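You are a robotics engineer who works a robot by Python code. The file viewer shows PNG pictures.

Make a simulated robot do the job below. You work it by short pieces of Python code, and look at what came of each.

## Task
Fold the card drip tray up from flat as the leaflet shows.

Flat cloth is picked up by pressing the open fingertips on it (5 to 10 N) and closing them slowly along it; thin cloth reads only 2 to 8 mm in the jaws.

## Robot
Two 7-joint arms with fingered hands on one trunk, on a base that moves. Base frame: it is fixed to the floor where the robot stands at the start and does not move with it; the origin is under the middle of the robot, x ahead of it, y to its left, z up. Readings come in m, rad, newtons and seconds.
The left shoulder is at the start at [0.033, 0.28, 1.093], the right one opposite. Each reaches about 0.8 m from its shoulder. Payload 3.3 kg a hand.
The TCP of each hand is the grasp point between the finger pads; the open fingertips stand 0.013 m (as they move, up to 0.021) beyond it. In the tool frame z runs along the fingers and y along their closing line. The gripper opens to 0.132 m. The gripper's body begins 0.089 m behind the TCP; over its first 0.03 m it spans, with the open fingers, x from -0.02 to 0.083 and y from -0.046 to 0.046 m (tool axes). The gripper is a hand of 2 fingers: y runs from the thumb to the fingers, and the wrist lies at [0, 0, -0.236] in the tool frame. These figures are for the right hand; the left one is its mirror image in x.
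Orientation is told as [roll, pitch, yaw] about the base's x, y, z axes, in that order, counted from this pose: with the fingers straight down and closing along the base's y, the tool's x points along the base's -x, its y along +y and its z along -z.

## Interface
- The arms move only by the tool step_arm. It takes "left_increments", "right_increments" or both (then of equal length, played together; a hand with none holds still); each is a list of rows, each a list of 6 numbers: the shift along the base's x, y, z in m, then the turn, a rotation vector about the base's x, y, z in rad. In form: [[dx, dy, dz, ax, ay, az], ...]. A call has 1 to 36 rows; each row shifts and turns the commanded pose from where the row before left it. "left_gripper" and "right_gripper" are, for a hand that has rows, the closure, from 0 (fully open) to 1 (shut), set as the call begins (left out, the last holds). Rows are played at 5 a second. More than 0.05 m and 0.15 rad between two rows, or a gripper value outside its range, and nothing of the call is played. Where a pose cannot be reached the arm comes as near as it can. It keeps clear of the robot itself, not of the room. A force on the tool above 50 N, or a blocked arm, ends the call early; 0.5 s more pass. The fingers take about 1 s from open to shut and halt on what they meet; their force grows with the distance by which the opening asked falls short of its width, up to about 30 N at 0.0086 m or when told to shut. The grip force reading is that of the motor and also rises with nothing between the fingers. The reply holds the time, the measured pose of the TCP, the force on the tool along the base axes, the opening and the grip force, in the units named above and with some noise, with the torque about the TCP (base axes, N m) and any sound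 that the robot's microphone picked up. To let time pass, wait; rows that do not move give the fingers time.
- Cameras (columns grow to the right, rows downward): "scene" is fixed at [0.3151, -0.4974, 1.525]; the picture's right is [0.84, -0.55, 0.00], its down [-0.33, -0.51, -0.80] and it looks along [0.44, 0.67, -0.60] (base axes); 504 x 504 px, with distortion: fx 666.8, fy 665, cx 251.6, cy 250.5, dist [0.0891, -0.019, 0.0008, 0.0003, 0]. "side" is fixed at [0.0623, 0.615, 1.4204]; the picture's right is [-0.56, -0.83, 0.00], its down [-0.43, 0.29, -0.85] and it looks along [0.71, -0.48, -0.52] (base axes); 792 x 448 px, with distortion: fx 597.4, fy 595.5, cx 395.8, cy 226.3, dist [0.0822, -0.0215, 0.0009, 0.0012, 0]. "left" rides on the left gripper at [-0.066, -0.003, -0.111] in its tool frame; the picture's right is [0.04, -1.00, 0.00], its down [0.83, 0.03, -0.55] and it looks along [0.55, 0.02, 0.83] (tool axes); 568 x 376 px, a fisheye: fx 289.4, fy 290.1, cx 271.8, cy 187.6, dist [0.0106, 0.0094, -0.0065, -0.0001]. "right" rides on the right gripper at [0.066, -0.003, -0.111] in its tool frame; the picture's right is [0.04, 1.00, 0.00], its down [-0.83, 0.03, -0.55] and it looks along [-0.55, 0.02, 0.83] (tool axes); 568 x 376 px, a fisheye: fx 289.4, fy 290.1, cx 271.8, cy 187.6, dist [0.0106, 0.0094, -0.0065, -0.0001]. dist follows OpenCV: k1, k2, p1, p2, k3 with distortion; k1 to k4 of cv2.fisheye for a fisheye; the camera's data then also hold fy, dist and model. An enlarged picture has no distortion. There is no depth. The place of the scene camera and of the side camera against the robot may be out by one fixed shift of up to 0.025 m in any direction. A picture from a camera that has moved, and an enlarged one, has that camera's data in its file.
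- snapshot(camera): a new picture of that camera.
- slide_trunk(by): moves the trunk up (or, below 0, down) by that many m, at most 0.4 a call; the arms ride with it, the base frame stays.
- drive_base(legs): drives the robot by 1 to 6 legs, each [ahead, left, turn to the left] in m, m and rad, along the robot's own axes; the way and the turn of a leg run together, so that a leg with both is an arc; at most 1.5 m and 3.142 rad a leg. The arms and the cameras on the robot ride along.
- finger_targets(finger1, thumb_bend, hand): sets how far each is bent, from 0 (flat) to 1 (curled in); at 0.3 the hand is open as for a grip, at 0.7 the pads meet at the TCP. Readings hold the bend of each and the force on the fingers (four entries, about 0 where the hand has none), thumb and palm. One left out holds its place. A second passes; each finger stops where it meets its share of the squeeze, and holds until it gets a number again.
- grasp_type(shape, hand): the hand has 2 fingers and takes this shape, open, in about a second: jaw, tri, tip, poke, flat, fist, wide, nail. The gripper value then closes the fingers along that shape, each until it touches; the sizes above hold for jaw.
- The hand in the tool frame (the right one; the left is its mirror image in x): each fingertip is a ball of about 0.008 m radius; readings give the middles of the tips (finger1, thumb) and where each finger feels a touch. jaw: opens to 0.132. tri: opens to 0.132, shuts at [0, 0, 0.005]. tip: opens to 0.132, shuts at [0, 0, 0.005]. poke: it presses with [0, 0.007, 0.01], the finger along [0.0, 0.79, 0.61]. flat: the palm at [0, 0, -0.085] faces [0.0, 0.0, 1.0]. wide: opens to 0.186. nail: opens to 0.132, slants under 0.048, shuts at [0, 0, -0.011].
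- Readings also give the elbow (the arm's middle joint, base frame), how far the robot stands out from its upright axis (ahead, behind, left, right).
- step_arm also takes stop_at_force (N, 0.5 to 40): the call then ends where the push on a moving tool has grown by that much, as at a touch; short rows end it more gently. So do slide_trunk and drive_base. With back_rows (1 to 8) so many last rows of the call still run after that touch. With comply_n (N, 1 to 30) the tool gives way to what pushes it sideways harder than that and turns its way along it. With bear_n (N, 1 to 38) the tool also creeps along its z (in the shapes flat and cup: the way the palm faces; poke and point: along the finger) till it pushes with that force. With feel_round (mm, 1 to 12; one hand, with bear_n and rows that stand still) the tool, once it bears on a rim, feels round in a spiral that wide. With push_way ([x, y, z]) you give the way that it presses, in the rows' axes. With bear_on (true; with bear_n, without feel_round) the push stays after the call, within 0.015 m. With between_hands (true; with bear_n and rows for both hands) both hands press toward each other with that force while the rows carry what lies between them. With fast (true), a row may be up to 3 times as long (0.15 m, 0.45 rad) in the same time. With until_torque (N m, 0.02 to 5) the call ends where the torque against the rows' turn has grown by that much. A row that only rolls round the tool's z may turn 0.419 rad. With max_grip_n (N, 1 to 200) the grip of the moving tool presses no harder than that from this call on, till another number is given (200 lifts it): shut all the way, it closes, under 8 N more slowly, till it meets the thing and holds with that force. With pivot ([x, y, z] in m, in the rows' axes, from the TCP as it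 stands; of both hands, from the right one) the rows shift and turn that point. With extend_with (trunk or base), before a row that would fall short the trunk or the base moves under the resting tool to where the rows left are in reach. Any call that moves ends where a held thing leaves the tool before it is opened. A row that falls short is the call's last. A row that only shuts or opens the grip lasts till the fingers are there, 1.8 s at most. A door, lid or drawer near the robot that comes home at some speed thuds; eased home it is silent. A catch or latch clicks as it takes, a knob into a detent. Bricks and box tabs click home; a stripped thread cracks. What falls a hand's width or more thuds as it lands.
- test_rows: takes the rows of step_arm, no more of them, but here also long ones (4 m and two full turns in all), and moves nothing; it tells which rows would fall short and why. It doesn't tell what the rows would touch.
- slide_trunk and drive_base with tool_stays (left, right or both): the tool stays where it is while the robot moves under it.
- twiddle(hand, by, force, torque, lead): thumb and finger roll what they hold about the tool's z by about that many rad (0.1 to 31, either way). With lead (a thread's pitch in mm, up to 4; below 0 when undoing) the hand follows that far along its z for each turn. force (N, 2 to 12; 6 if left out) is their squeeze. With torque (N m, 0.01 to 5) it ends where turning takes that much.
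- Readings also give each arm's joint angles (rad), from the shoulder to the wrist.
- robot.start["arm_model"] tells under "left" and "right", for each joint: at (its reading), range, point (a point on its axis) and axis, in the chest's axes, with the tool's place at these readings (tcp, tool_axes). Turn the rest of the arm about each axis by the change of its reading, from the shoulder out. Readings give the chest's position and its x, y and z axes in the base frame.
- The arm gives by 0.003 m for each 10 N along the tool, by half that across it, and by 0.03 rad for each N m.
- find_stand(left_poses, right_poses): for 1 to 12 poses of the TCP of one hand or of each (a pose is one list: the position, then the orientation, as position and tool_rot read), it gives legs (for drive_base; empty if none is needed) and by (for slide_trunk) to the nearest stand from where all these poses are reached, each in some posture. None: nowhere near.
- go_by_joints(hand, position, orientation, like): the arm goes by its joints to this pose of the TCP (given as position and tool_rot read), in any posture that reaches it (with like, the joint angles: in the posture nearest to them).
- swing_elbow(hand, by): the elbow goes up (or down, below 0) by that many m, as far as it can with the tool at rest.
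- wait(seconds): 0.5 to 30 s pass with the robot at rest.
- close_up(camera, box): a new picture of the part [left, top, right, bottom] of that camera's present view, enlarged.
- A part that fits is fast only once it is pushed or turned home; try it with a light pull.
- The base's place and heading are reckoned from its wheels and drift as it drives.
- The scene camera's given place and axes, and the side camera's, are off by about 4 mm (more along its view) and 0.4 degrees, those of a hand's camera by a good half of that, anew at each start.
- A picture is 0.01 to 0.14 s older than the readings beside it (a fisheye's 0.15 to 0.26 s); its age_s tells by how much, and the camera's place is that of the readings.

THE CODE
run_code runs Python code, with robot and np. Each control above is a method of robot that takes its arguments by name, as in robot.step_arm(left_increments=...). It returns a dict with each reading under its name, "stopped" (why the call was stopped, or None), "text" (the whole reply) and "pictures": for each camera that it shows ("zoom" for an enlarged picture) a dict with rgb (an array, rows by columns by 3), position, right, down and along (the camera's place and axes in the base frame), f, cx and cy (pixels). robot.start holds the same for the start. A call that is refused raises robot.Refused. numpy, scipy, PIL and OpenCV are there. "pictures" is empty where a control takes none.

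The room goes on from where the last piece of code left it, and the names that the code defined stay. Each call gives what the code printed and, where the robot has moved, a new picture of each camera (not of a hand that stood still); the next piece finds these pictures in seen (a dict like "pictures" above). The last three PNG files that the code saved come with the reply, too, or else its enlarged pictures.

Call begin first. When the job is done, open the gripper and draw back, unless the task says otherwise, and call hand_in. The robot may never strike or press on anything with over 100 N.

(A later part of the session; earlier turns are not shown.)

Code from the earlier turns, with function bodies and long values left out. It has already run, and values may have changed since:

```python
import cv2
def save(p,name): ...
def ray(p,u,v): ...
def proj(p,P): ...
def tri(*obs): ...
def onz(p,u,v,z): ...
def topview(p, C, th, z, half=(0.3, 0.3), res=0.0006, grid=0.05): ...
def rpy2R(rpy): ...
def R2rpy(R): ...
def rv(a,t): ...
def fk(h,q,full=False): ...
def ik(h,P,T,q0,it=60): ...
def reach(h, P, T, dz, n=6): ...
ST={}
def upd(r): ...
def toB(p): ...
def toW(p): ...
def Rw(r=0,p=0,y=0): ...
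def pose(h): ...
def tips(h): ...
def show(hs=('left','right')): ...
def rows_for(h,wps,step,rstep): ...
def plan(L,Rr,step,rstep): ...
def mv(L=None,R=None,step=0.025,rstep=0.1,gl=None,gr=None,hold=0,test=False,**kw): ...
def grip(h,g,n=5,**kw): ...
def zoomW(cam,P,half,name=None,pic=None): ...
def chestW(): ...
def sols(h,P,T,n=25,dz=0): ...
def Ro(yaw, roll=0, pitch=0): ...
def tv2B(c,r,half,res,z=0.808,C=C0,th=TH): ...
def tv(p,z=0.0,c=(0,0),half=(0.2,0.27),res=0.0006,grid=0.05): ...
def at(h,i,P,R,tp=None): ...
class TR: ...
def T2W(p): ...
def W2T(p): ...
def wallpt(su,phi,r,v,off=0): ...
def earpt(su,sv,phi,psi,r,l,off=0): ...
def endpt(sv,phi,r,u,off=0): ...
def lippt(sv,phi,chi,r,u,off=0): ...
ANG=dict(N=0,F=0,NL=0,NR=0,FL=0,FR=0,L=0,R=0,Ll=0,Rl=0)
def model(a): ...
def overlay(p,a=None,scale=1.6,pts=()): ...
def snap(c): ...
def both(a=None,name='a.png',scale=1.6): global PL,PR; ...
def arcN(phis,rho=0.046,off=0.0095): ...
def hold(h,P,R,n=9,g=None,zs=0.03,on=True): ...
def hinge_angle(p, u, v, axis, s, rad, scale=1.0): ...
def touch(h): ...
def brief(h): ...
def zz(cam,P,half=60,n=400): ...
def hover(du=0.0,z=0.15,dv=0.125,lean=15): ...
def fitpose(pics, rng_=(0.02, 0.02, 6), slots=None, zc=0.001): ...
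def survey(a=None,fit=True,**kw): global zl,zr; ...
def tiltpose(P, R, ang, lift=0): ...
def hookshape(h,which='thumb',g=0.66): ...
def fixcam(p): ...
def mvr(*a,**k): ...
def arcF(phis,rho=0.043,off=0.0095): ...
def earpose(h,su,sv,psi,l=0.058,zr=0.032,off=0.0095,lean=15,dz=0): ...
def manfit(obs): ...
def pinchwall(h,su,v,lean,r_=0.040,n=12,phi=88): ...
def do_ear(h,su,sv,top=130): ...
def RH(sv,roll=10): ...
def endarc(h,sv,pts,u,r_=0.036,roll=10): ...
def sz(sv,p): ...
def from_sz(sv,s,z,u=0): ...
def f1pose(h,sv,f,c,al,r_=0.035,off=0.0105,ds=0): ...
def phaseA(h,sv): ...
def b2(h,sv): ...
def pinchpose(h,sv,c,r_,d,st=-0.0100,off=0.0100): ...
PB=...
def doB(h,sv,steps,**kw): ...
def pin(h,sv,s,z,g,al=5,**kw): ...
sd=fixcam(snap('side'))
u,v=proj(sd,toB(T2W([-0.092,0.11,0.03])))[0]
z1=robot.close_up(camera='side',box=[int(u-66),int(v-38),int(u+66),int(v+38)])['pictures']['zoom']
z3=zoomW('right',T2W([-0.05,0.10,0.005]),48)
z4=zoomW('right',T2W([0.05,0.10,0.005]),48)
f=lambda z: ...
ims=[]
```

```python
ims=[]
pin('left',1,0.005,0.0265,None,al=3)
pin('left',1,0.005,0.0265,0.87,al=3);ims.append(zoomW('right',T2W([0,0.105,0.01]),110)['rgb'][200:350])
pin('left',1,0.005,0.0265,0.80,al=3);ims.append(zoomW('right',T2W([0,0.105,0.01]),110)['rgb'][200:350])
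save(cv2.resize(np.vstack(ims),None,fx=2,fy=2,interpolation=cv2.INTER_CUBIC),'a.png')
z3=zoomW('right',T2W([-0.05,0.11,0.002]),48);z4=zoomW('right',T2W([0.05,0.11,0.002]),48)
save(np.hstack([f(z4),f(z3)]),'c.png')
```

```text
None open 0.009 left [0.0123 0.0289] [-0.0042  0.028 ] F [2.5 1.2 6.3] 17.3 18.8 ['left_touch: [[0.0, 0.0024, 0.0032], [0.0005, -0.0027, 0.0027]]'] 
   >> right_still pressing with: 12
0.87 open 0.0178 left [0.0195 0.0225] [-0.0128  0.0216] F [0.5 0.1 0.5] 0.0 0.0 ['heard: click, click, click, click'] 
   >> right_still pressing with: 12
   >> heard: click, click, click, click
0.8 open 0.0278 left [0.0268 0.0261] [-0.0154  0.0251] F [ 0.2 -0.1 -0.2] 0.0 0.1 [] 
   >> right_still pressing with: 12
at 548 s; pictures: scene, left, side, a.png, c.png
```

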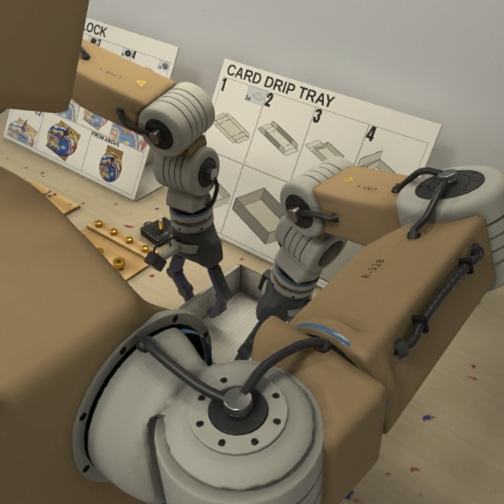

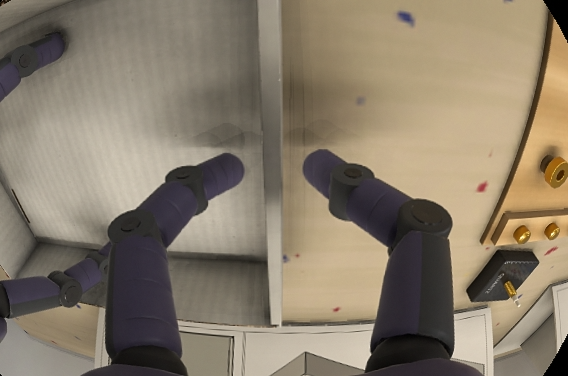

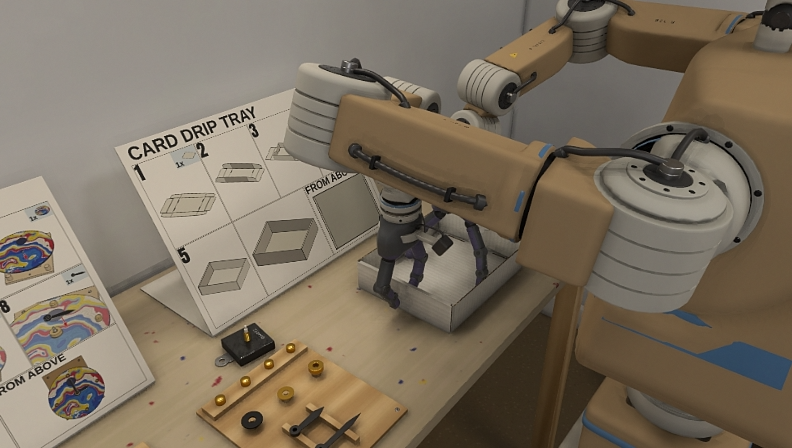

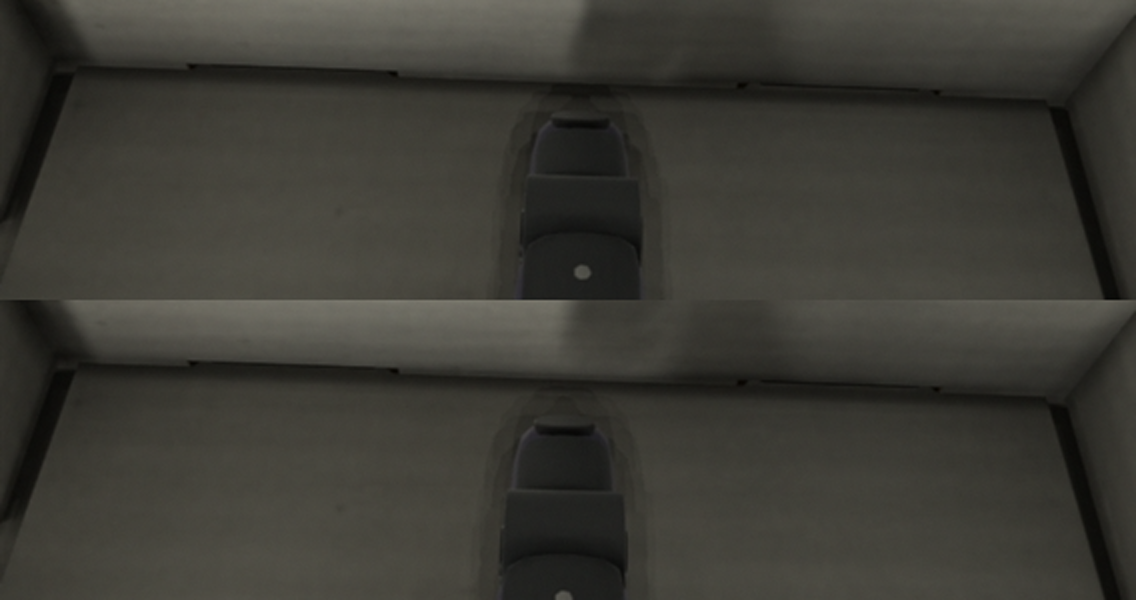

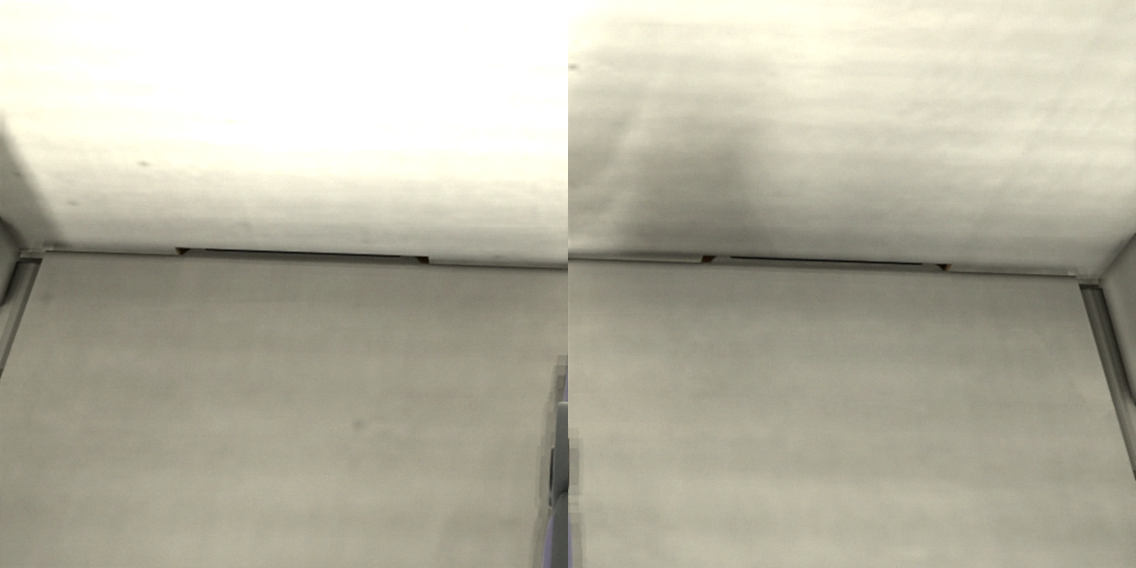

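```python
ANG.update(L=90,Ll=180)
r=mv(L=(pose('left')[0]+[0,0.003,0.08],None),step=0.012)
r=mv(R=(pose('right')[0]+[0,0,0.09],None),step=0.012)
r=mv((T2W([0,0.125,0.15]),Ro(90,-15)),(T2W([0,-0.125,0.17]),Ro(90,15)),rstep=0.14,gl=0.04,hold=4)
survey(fit=False)
```

```text
at 554 s; pictures: scene, right, left, side, a.png
```

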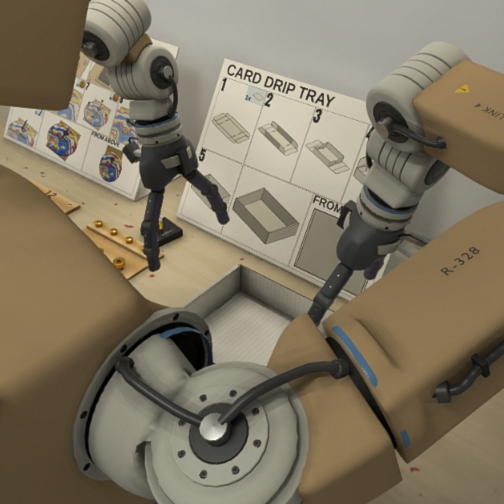

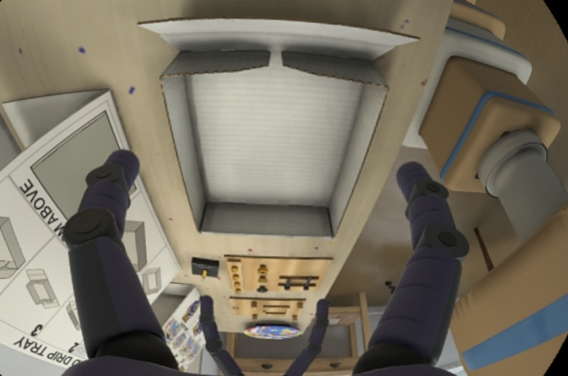

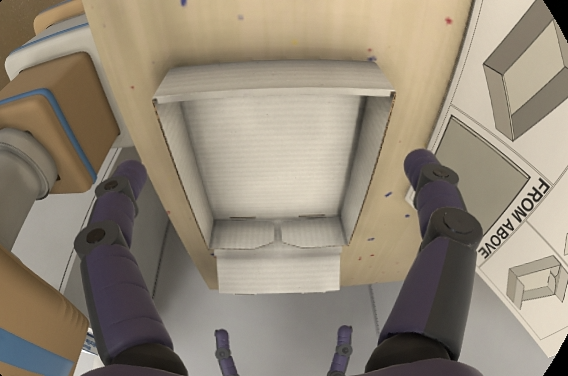

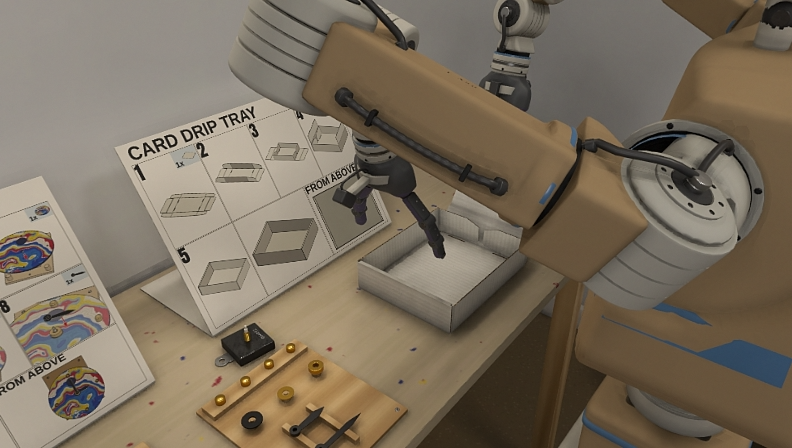

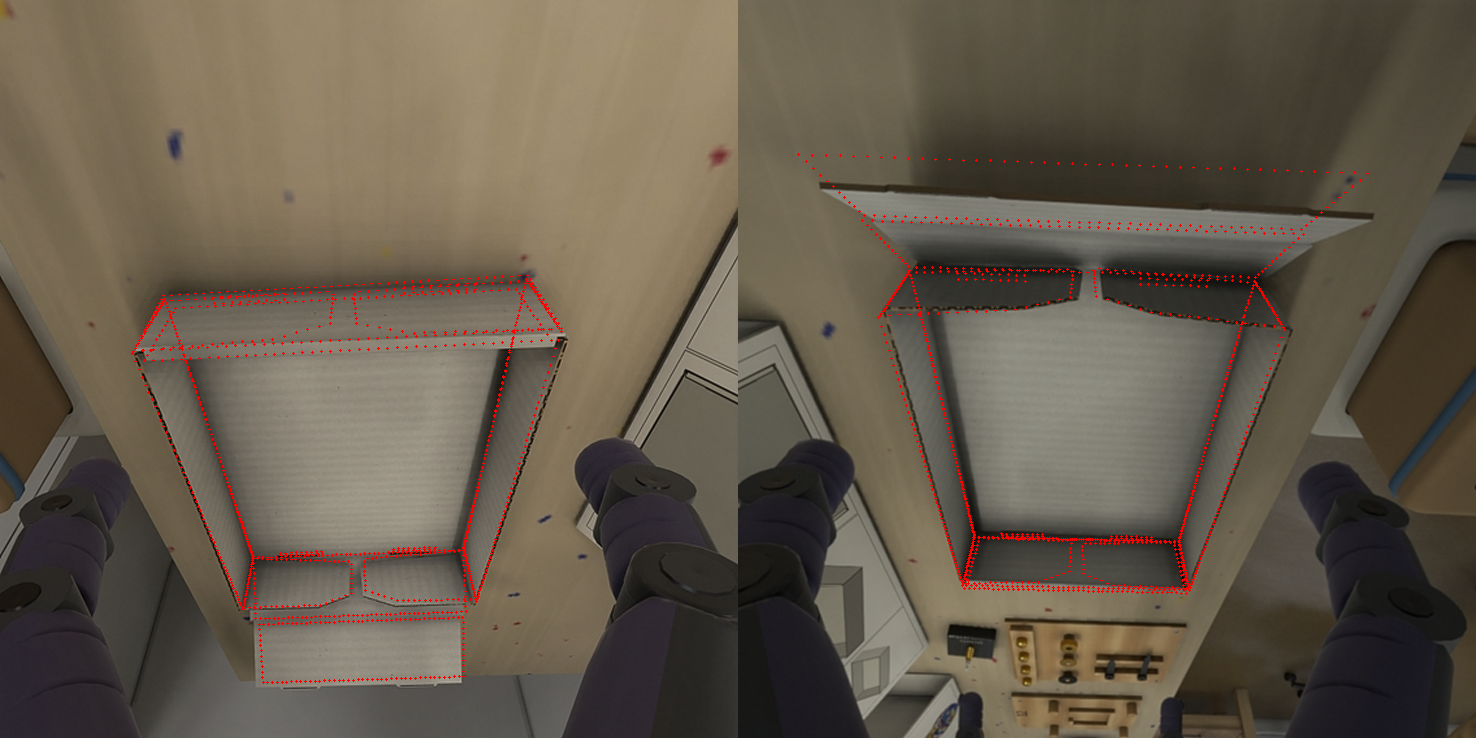

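```python
ANG.update(R=52,Rl=12)
r=mv(R=(T2W([0,-0.225,0.15]),RH(-1,42)),rstep=0.14,gr=0.66,max_grip_n=12)
r=mv(L=(T2W([0.0,0.012,0.10]),Ro(90+TR.yaw,-16,0.3)))
r=mv(L=(T2W([0.0,0.012,0.035]),None),step=0.01,stop_at_force=3);brief('left')
hold('left',T2W([0.0,0.012,0]),Ro(90+TR.yaw,-16,0.3),n=12,zs=0.025);brief('left')
print(ST['right_fingertips'],ST['right_opening'])
pre=[f1pose('right',-1,52,11,42,.037,ds=-0.025)]
pre=[(pre[0][0]+[0,0,0.05],pre[0][1])]+pre
A=phaseA('right',-1)
print(mv(R=pre+A+[(from_sz(-1,0.003,0.03),RH(-1,0))],step=0.045,rstep=0.14,test=True))
r=mv(R=pre,step=0.012,hold=2);b2('right',-1)
r=mvr(R=A[:4],step=0.006,hold=2);b2('right',-1)
P1=snap('right')
r=mvr(R=A[4:6],step=0.005,hold=2);b2('right',-1)
r=mvr(R=A[6:],step=0.004,hold=2);b2('right',-1);brief('left')
P2=snap('right')
save(np.vstack([overlay(P1,dict(R=85,Rl=25)),overlay(P2,dict(R=90,Rl=72))]),'a.png')
```

```text
left [-0.0721  0.0127  0.03  ] [0.0703 0.012  0.0306] F [-0.2  0.4  0.6] 0.1 0.1 [] 
left [-0.0707  0.0077  0.0095] [0.0746 0.0103 0.0088] F [-0.9  1.7  9.3] 2.8 8.2 ['left_touch: [[-0.004, 0.0782, 0.0119], [-0.0053, -0.0803, 0.0105]]'] 
[[0.0003, 0.0301, 0.0056], [0.0001, -0.0309, 0.0045]] 0.0434
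every row is in reach
right fingertips at the last pose, as now bent (base frame): [[0.743, 0.003, 0.846], [0.762, -0.056, 0.846]]
right [-0.0859  0.0749] [-0.132  0.035] F [ 0.1  0.1 -0.3] 0.0 0.1 [] 
right [-0.0026  0.0982] [-0.0486  0.0581] F [ 0.  -0.4 -0.1] 0.5 0.0 ['right_touch: [[-0.0024, 0.0335, 0.0128], -]'] 
right [0.0203 0.0901] [-0.0269  0.0515] F [-0.1 -1.6  0.6] 1.5 0.0 ['right_touch: [[-0.0026, 0.0307, 0.0145], -]'] 
right [0.0334 0.081 ] [-0.0168  0.0444] F [-0.3 -0.8  0.9] 1.7 0.0 ['right_touch: [[-0.0005, 0.0315, 0.0143], -]'] 
left [-0.0695  0.0075  0.0083] [0.0733 0.0081 0.0085] F [-0.9  2.  11.7] 4.2 7.9 ['left_touch: [[-0.0048, 0.0765, 0.0123], [-0.0046, -0.0792, 0.012]]']
at 577 s; pictures: scene, right, left, side, a.png
```

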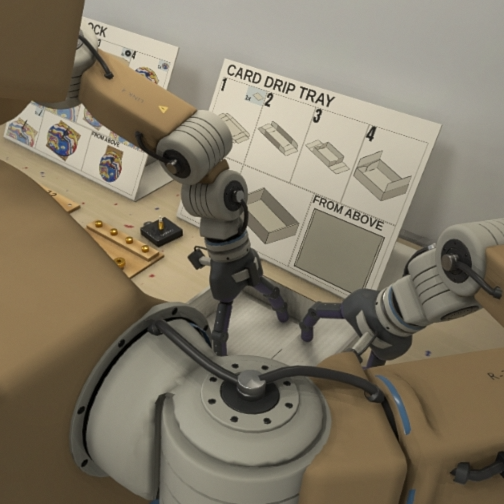

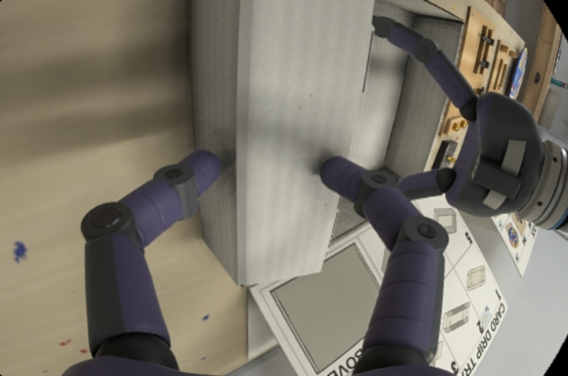

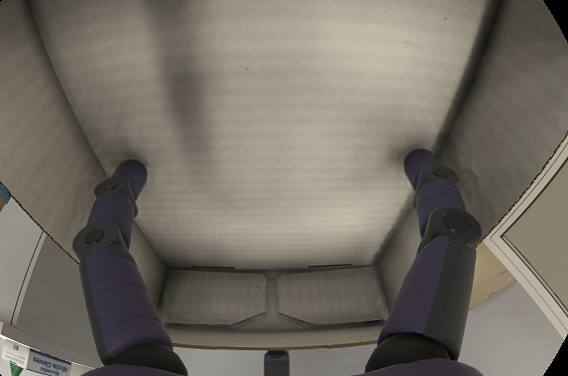

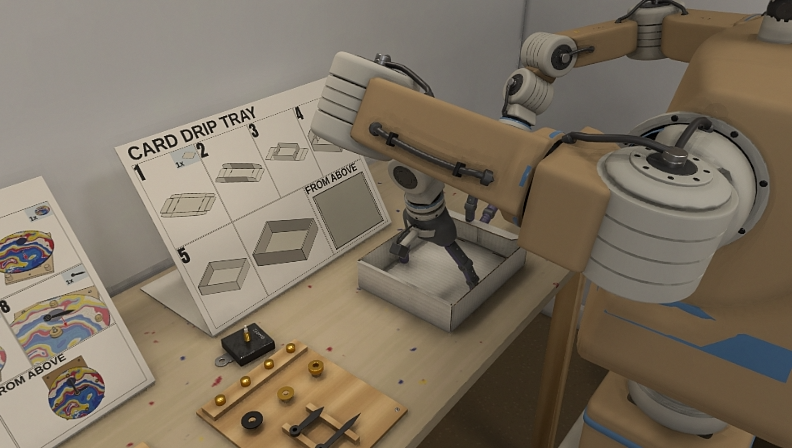

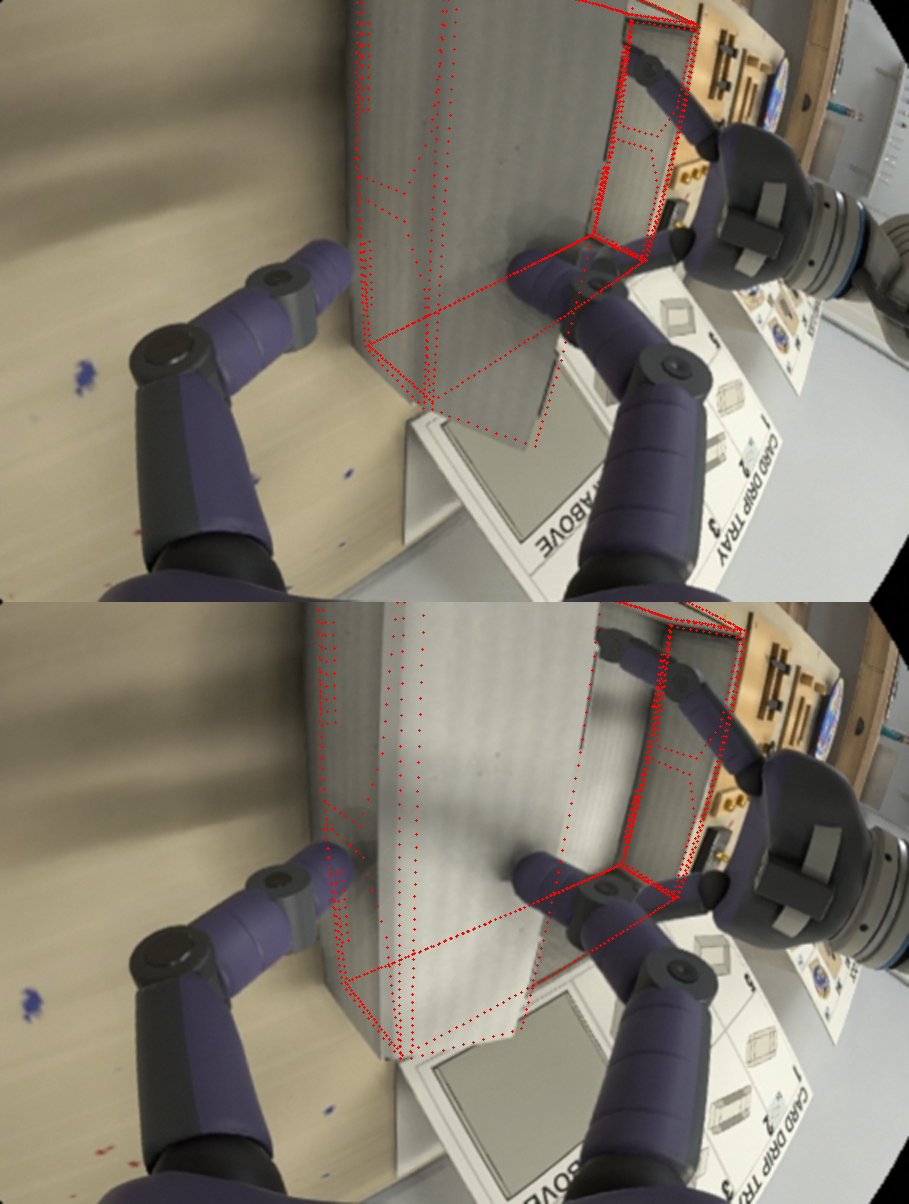

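```python
TR.c=TR.c+[0,-0.003,0]
last=[0.060]
ok=doB('right',-1,PB[:4],st=-0.0095);brief('left')
P1=snap('right')
if ok: ok=doB('right',-1,PB[4:7],st=-0.009);brief('left')
P2=snap('right')
save(np.vstack([overlay(P1,dict(R=90,Rl=116)),overlay(P2,dict(R=90,Rl=154))]),'a.png')
z=zoomW('left',T2W([0,-0.105,0.02]),130,'b.png')
```

```text
82 right [0.0354 0.0707] [-0.0116  0.0307] F [-0.2  0.1  1.7] 1.7 0.1 ['right_touch: [[0.0031, 0.0304, 0.0154], -]'] 
92 right [0.0379 0.0651] [-0.0096  0.0283] F [ 0.6 -0.4  1.6] 1.4 0.3 ['right_touch: [[0.0023, 0.0294, 0.0144], -]'] 
104 right [0.0379 0.0578] [-0.0087  0.0313] F [ 0.1 -1.7  2.1] 1.3 1.1 ['right_touch: [[0.0025, 0.0251, 0.0142], [-0.0001, -0.0204, 0.009]]'] 
116 right [0.0402 0.0492] [-0.0102  0.0281] F [-0.3 -0.3  1.4] 1.3 0.3 ['right_touch: [[0.003, 0.0254, 0.0131], -]'] 
left [-0.0704  0.0104  0.0089] [0.0733 0.011  0.0085] F [-1.   1.2 11.2] 3.5 7.7 ['left_touch: [[-0.0044, 0.0776, 0.0115], [-0.0053, -0.0787, 0.0112]]'] 
128 right [0.0348 0.0437] [-0.0082  0.0296] F [-0.3 -1.9  1.7] 1.3 2.1 ['right_touch: [[0.0009, 0.0164, 0.0104], [0.0007, -0.0164, 0.0074]]'] 
141 right [0.0303 0.0375] [-0.0075  0.0292] F [ 1.3 -1.7  3.2] 1.8 3.0 ['right_touch: [[0.0004, 0.0142, 0.0084], [-0.0002, -0.0137, 0.0058]]'] 
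154 right [0.0268 0.0327] [-0.0079  0.0241] F [ 0.7 -3.5  4.2] 1.3 1.6 ['right_touch: [[0.0002, 0.0113, 0.006], [-0.0002, -0.011, 0.0056]]'] 
left [-0.0685  0.0102  0.0086] [0.0746 0.0112 0.0084] F [-1.3  2.  12. ] 3.7 9.3 ['left_touch: [[-0.0048, 0.0779, 0.012], [-0.0044, -0.0796, 0.0116]]']
at 587 s; pictures: scene, right, side, a.png, b.png
```

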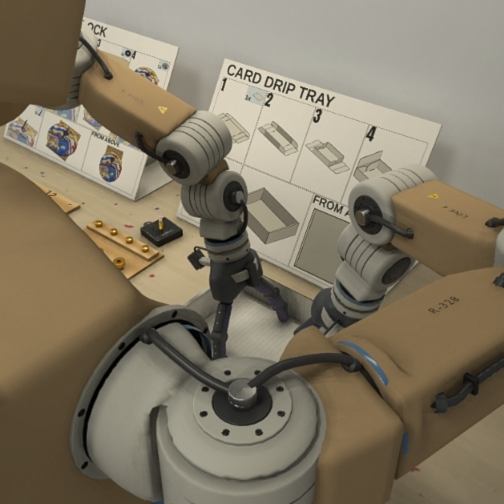

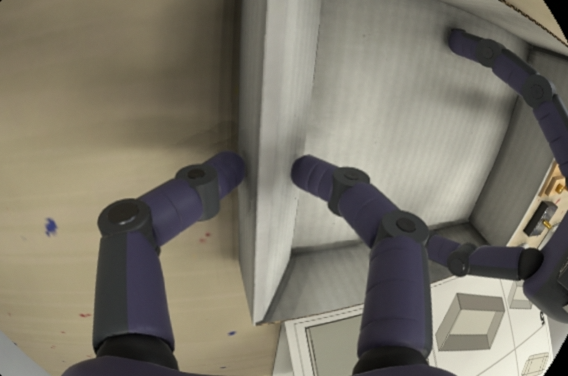

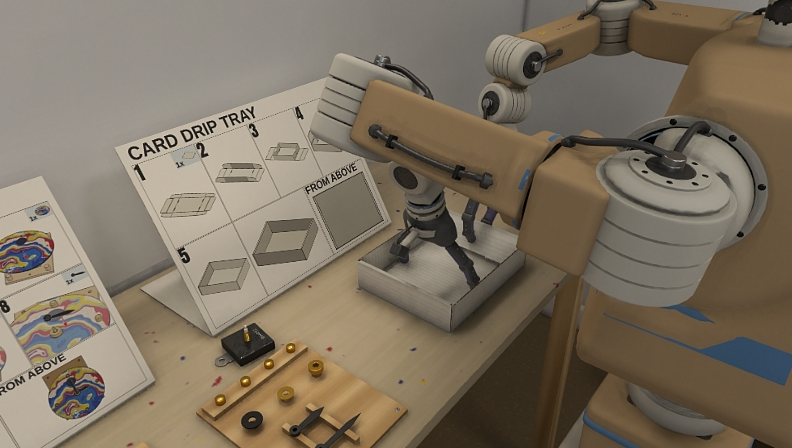

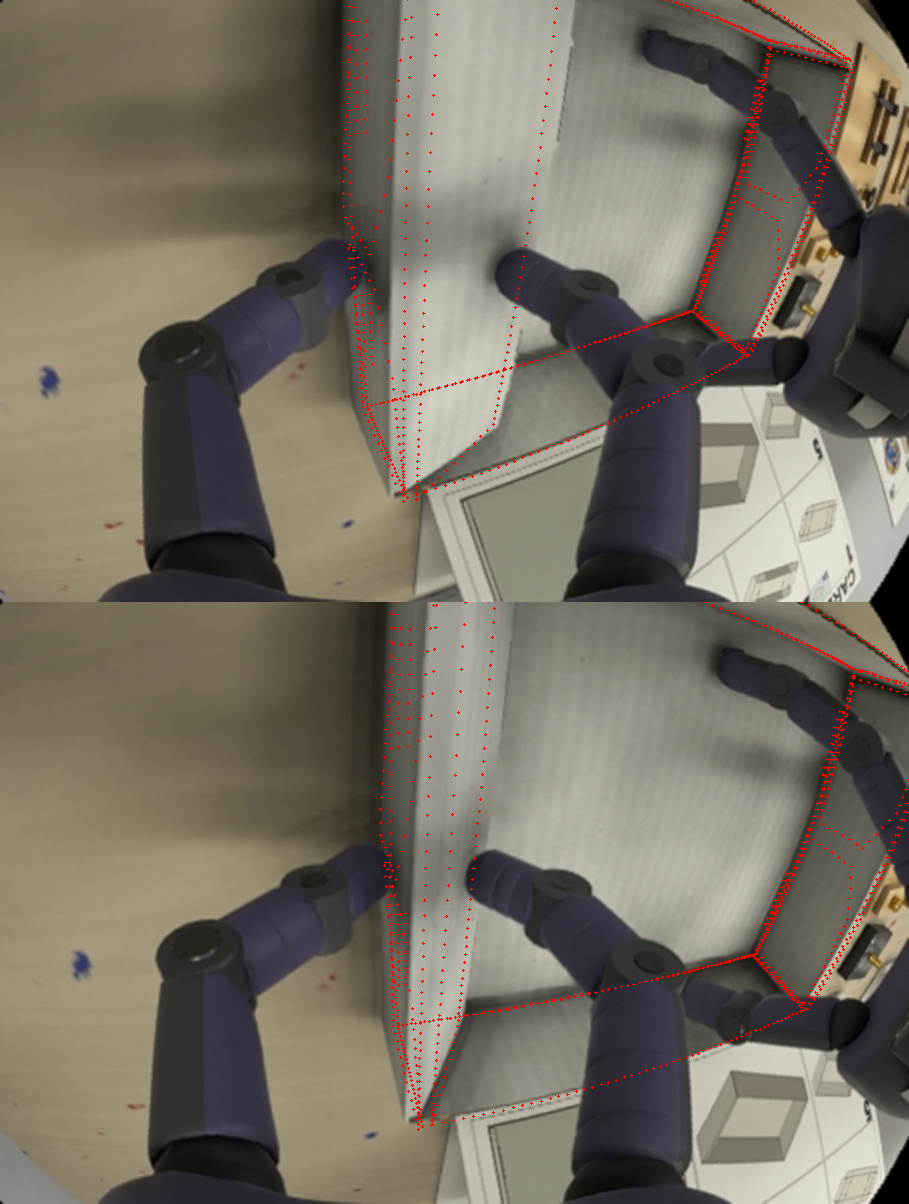

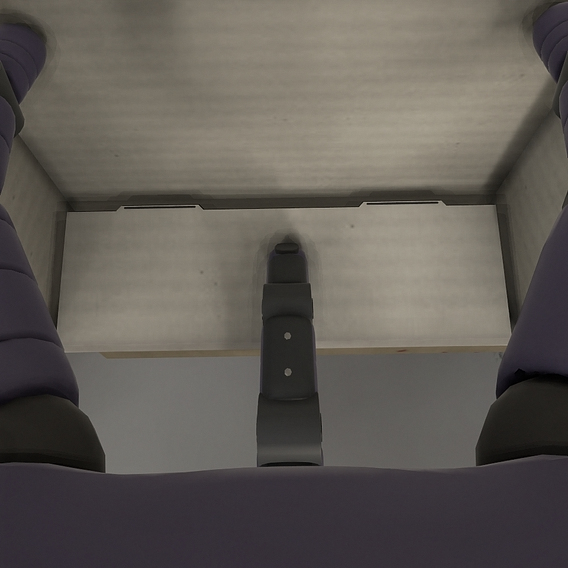

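```python
ims=[]
def look(): ims.append(zoomW('left',T2W([0,-0.105,0.01]),110)['rgb'][190:340])
pin('right',-1,0.007,0.026,0.87,al=4)
pin('right',-1,0.006,0.025,0.905,al=4);look()
pin('right',-1,0.0055,0.025,1.0,al=4,max_grip_n=18);look()
for al in(8,12,16):
    if ST['right_opening']<0.0098:break
    pin('right',-1,0.0055,0.026,None,al=al);look()
save(cv2.resize(np.vstack(ims),None,fx=1.7,fy=1.7,interpolation=cv2.INTER_CUBIC),'a.png')
```

```text
0.87 open 0.0184 right [0.0227 0.0272] [-0.0085  0.0236] F [ 0.3 -0.4  1.5] 2.1 1.9 ['right_touch: [[0.0007, 0.0088, 0.006], [0.0, -0.0074, 0.0052]]'] 
   >> left_still pressing with: 12
0.905 open 0.0149 right [0.0189 0.0262] [-0.0088  0.0229] F [-1.6  1.4  1.1] 7.9 6.4 ['right_touch: [[0.0007, 0.0083, 0.0064], [0.0005, -0.0068, 0.0043]]'] 
   >> left_still pressing with: 12
1.0 open 0.0129 right [0.017  0.0258] [-0.008   0.0256] F [-0.4 -0.5  0.3] 13.6 15.3 ['right_touch: [[0.0, 0.0071, 0.0046], [0.0006, -0.0081, 0.0042]]'] 
   >> left_still pressing with: 12
None open 0.0127 right [0.0176 0.0273] [-0.0074  0.0253] F [-0.2 -2.2 -0. ] 11.8 15.9 ['right_touch: [[-0.0008, 0.0067, 0.0045], [-0.001, -0.0069, 0.0058]]'] 
   >> left_still pressing with: 12
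None open 0.0126 right [0.0173 0.0287] [-0.0075  0.0249] F [ 0.2 -2.7  0.3] 11.9 16.0 ['right_touch: [[-0.0008, 0.007, 0.0044], [0.0002, -0.0074, 0.0049]]'] 
   >> left_still pressing with: 12
None open 0.0123 right [0.016  0.0302] [-0.0085  0.0247] F [ 0.3 -2.6  0.1] 11.9 16.1 ['right_touch: [[0.0008, 0.0065, 0.0041], [-0.0005, -0.0073, 0.006]]'] 
   >> left_still pressing with: 12
at 594 s; pictures: scene, right, left, side, a.png
```

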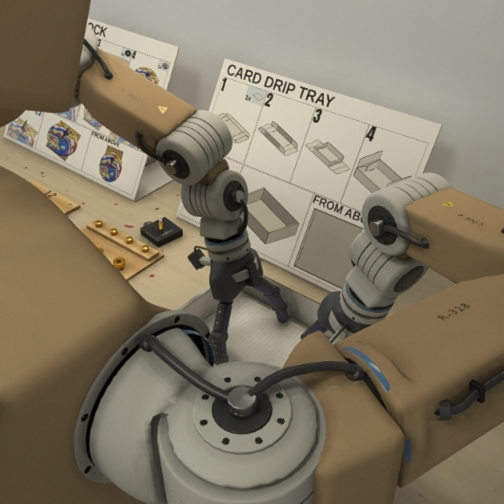

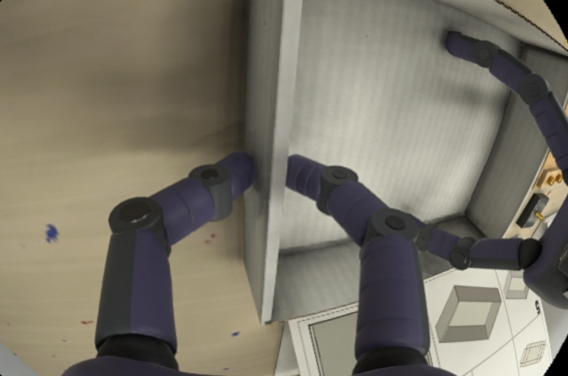

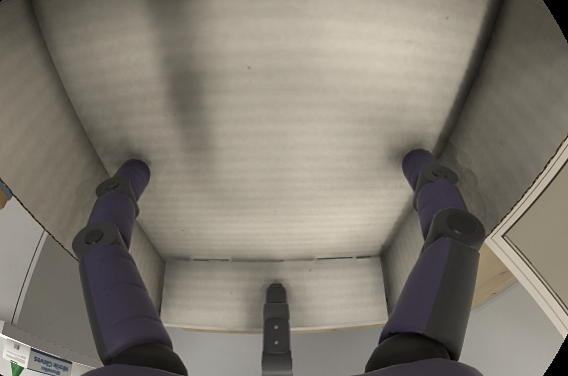

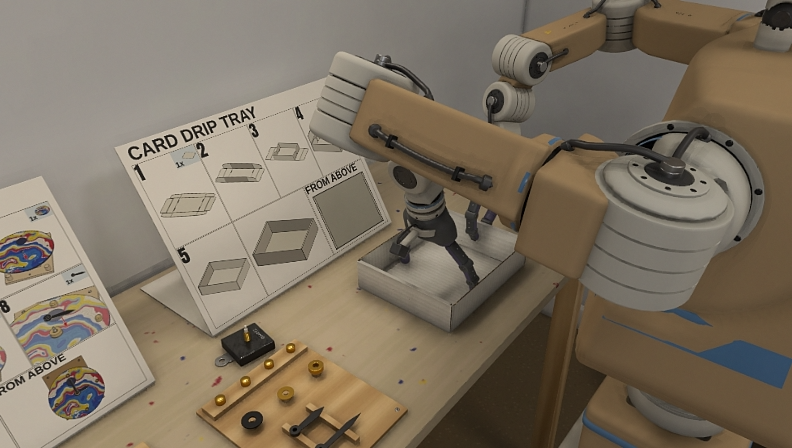

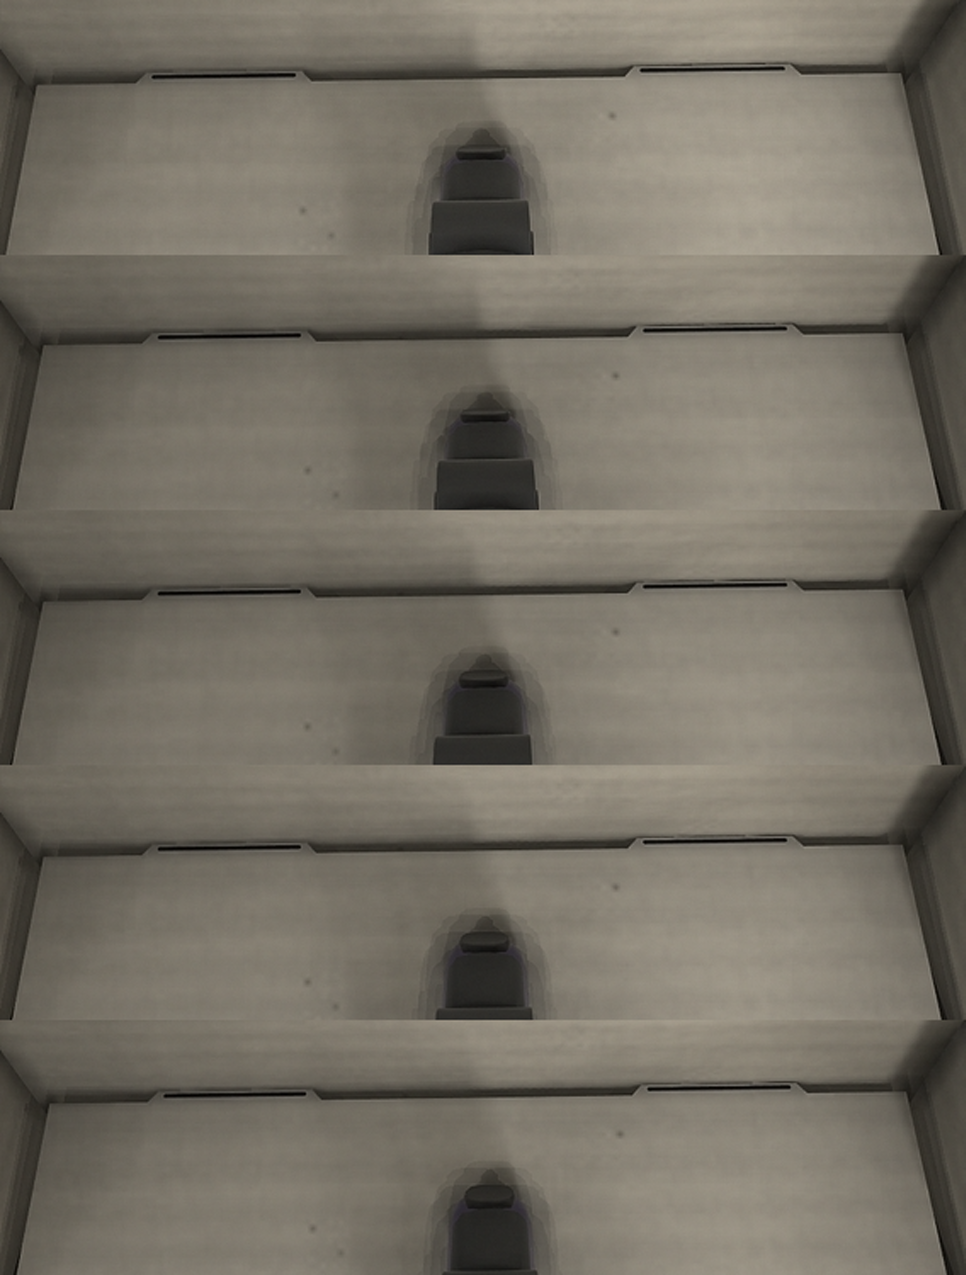

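```python
ims=[]
pin('right',-1,0.0025,0.027,1.0,al=16,max_grip_n=21);look()
for s_,z_,al in((0.001,0.0285,16),(0.001,0.0295,19)):
    if ST['right_opening']<0.0105:break
    pin('right',-1,s_,z_,None,al=al);look()
brief('left')
save(cv2.resize(np.vstack(ims),None,fx=1.7,fy=1.7,interpolation=cv2.INTER_CUBIC),'a.png')
```

```text
1.0 open 0.0122 right [0.0173 0.0325] [-0.0057  0.025 ] F [-0.  -0.2 -0. ] 15.4 16.5 ['right_touch: [[0.0007, 0.0067, 0.0049], [0.0003, -0.007, 0.0047]]'] 
   >> left_still pressing with: 12
None open 0.0114 right [0.0137 0.0318] [-0.0092  0.0243] F [ 0.7  3.4 -0.4] 17.4 14.6 ['right_touch: [[-0.0003, 0.0089, 0.0045], [-0.0005, -0.0049, 0.0047]]'] 
   >> left_still pressing with: 12
None open 0.0109 right [0.0128 0.0326] [-0.0102  0.0256] F [ 1.7  4.5 -0.7] 17.5 13.9 ['right_touch: [[0.0007, 0.0085, 0.0055], [0.0005, -0.0057, 0.0052]]'] 
   >> left_still pressing with: 12
left [-0.0695  0.0097  0.0104] [0.0735 0.0094 0.0112] F [-1.3 -2.4 13.1] 5.1 7.7 ['left_touch: [[-0.0047, 0.0779, 0.0118], [-0.0046, -0.0797, 0.0112]]']
at 598 s; pictures: scene, right, side, a.png
```

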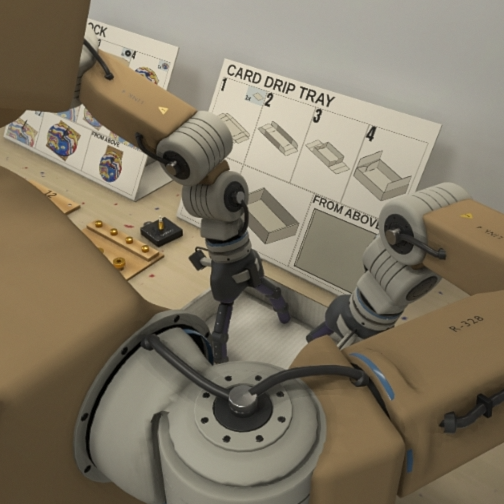

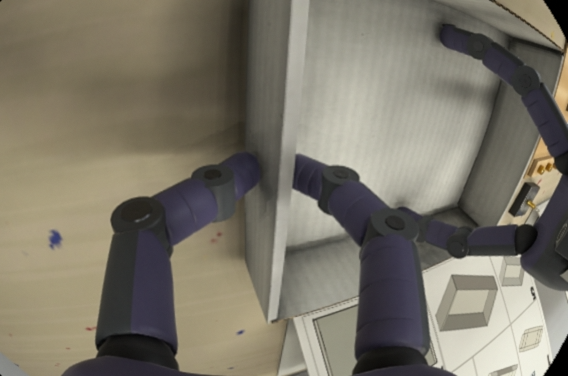

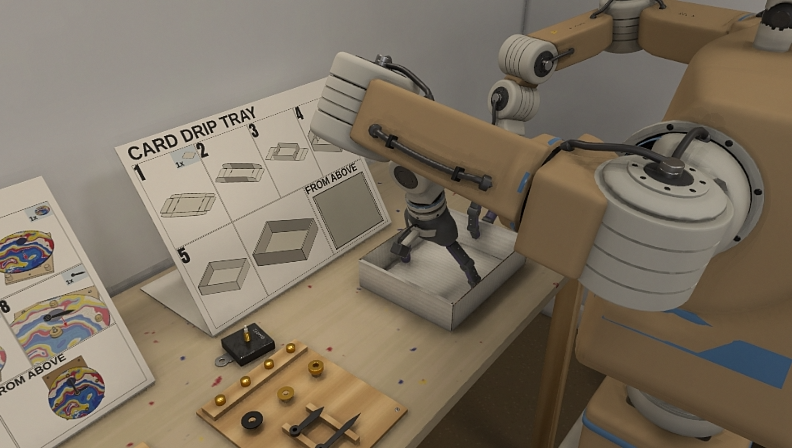

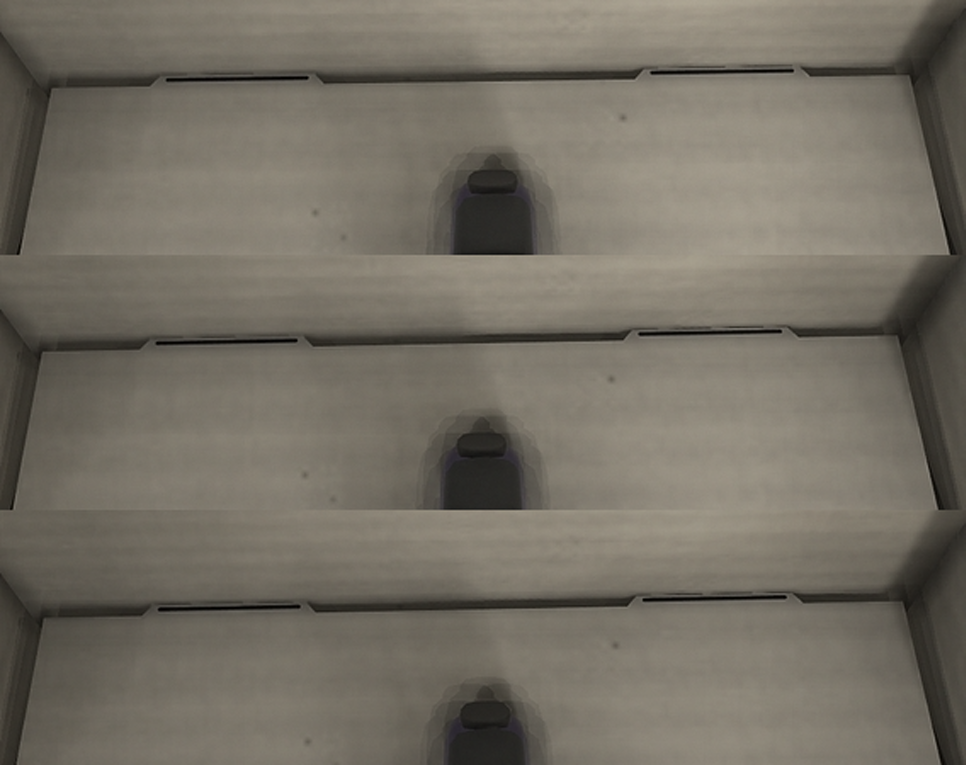

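```python
ims=[]
pin('right',-1,0.005,0.028,0.87,al=12,max_grip_n=21)
pin('right',-1,0.007,0.021,0.84,al=4)
pin('right',-1,0.008,0.0135,None,al=2);look()
pin('right',-1,0.0055,0.0135,1.0,al=2,max_grip_n=14);look()
if ST['right_opening']>0.0105: pin('right',-1,0.005,0.014,1.0,al=2,max_grip_n=21);look()
brief('left')
save(cv2.resize(np.vstack(ims),None,fx=1.7,fy=1.7,interpolation=cv2.INTER_CUBIC),'a.png')
```

```text
0.87 open 0.0179 right [0.0191 0.0321] [-0.0116  0.0259] F [ 0.2 -1.1  0.6] 1.2 2.8 ['right_touch: [[0.0002, 0.009, 0.0056], [-0.0003, -0.008, 0.0052]]'] 
   >> left_still pressing with: 12
0.84 open 0.0219 right [0.0245 0.0222] [-0.0109  0.0209] F [ 0.2 -3.9  3.3] 0.8 4.8 ['right_touch: [[-0.0002, 0.0119, 0.008], [0.0001, -0.0101, 0.0033]]'] 
   >> left_still pressing with: 12
None open 0.0209 right [0.0252 0.0136] [-0.0088  0.0141] F [-0.9 -6.7  5. ] 0.7 8.4 ['right_touch: [[-0.0001, 0.0114, 0.0069], [0.0004, -0.0098, 0.0043]]'] 
   >> left_still pressing with: 12
1.0 open 0.0179 right [0.0179 0.0145] [-0.0103  0.0132] F [-0.2 -5.3  4.7] 8.6 14.2 ['right_touch: [[-0.0005, 0.0068, 0.0049], [0.0003, -0.0105, 0.0036]]'] 
   >> left_still pressing with: 12
1.0 open 0.0162 right [0.0153 0.0146] [-0.0071  0.0132] F [ 1.  -6.5  0.4] 12.3 19.1 ['right_touch: [[0.0005, 0.0037, 0.0043], [0.0, -0.0088, 0.003]]'] 
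   >> left_still pressing with: 12
left [-0.0719  0.0092  0.0072] [0.0725 0.0107 0.0084] F [-1.   1.4 12.5] 4.8 7.7 ['left_touch: [[-0.0044, 0.0776, 0.0106], [-0.0043, -0.0785, 0.0108]]']
at 607 s; pictures: scene, right, side, a.png
```

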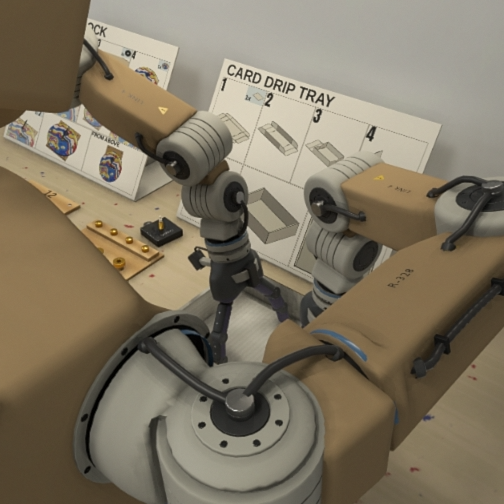

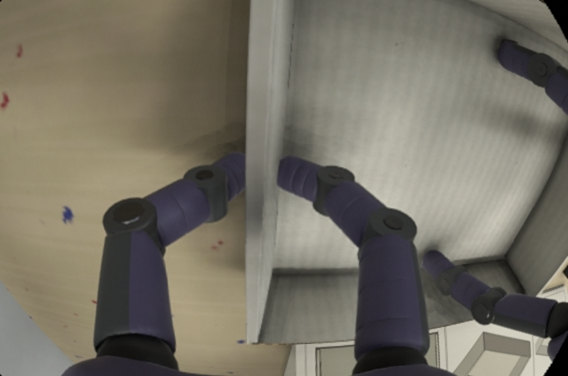

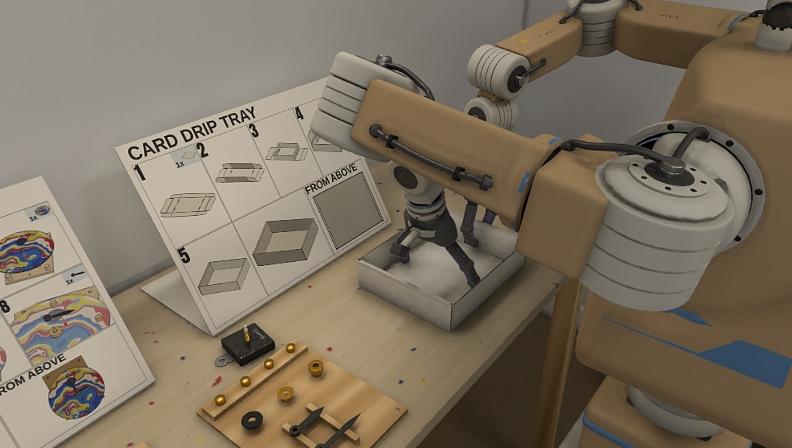

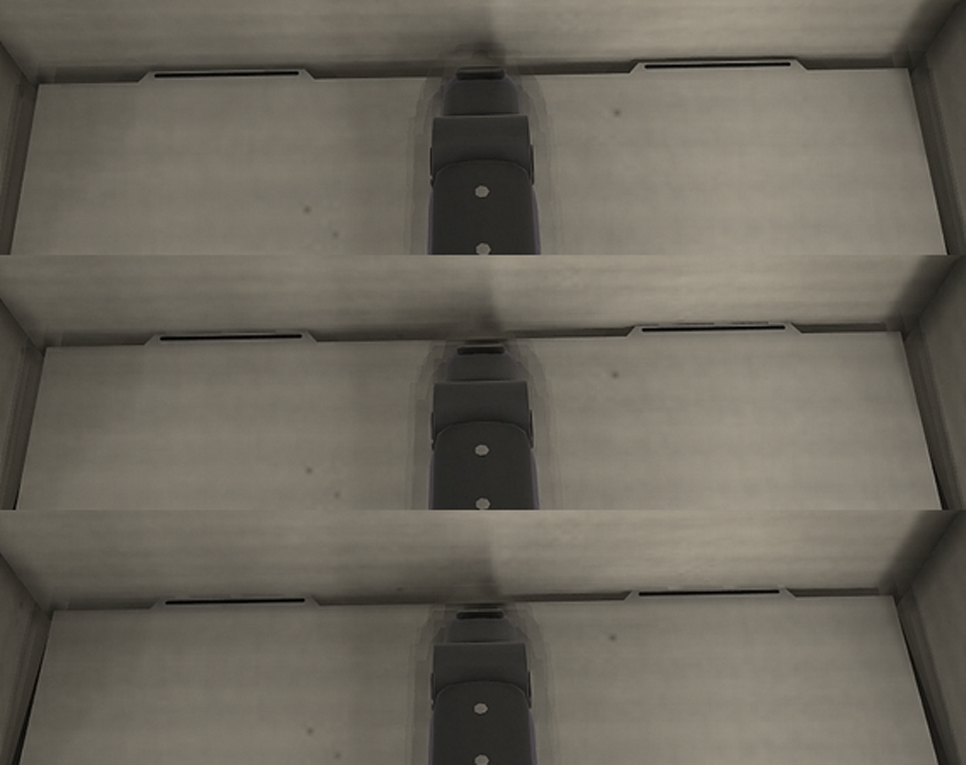

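```python
ims=[]
for s_,z_,al in((0.002,0.0145,3),(0.0005,0.015,6),(0.0,0.016,10)):
    pin('right',-1,s_,z_,None,al=al);look()
    if ST['right_opening']<0.0105:break
brief('left')
save(cv2.resize(np.vstack(ims),None,fx=1.7,fy=1.7,interpolation=cv2.INTER_CUBIC),'a.png')
```

```text
None open 0.0117 right [0.0094 0.0166] [-0.0086  0.0152] F [ 1.3 -2.8 -4.7] 11.9 16.5 ['right_touch: [[-0.0005, 0.0021, 0.0025], [0.0006, -0.0037, 0.002]]'] 
   >> left_still pressing with: 12
None open 0.0107 right [0.0099 0.0163] [-0.0069  0.0151] F [ 0.4 -3.  -5.4] 12.6 15.5 ['right_touch: [[-0.0004, 0.0039, 0.0025], [0.0, -0.0041, 0.0036]]'] 
   >> left_still pressing with: 12
None open 0.0074 right [0.01   0.0193] [-0.0069  0.0167] F [-0.3  0.  -5.4] 15.2 15.6 ['right_touch: [[0.0002, 0.0042, 0.0033], [-0.0006, -0.0024, 0.0029]]'] 
   >> left_still pressing with: 12
left [-0.0696  0.0087  0.0084] [0.0742 0.0104 0.0093] F [-1.1 -0.4 12.7] 5.9 6.9 ['left_touch: [[-0.0054, 0.0784, 0.011], [-0.0053, -0.0792, 0.0111]]']
at 611 s; pictures: scene, right, side, a.png
```

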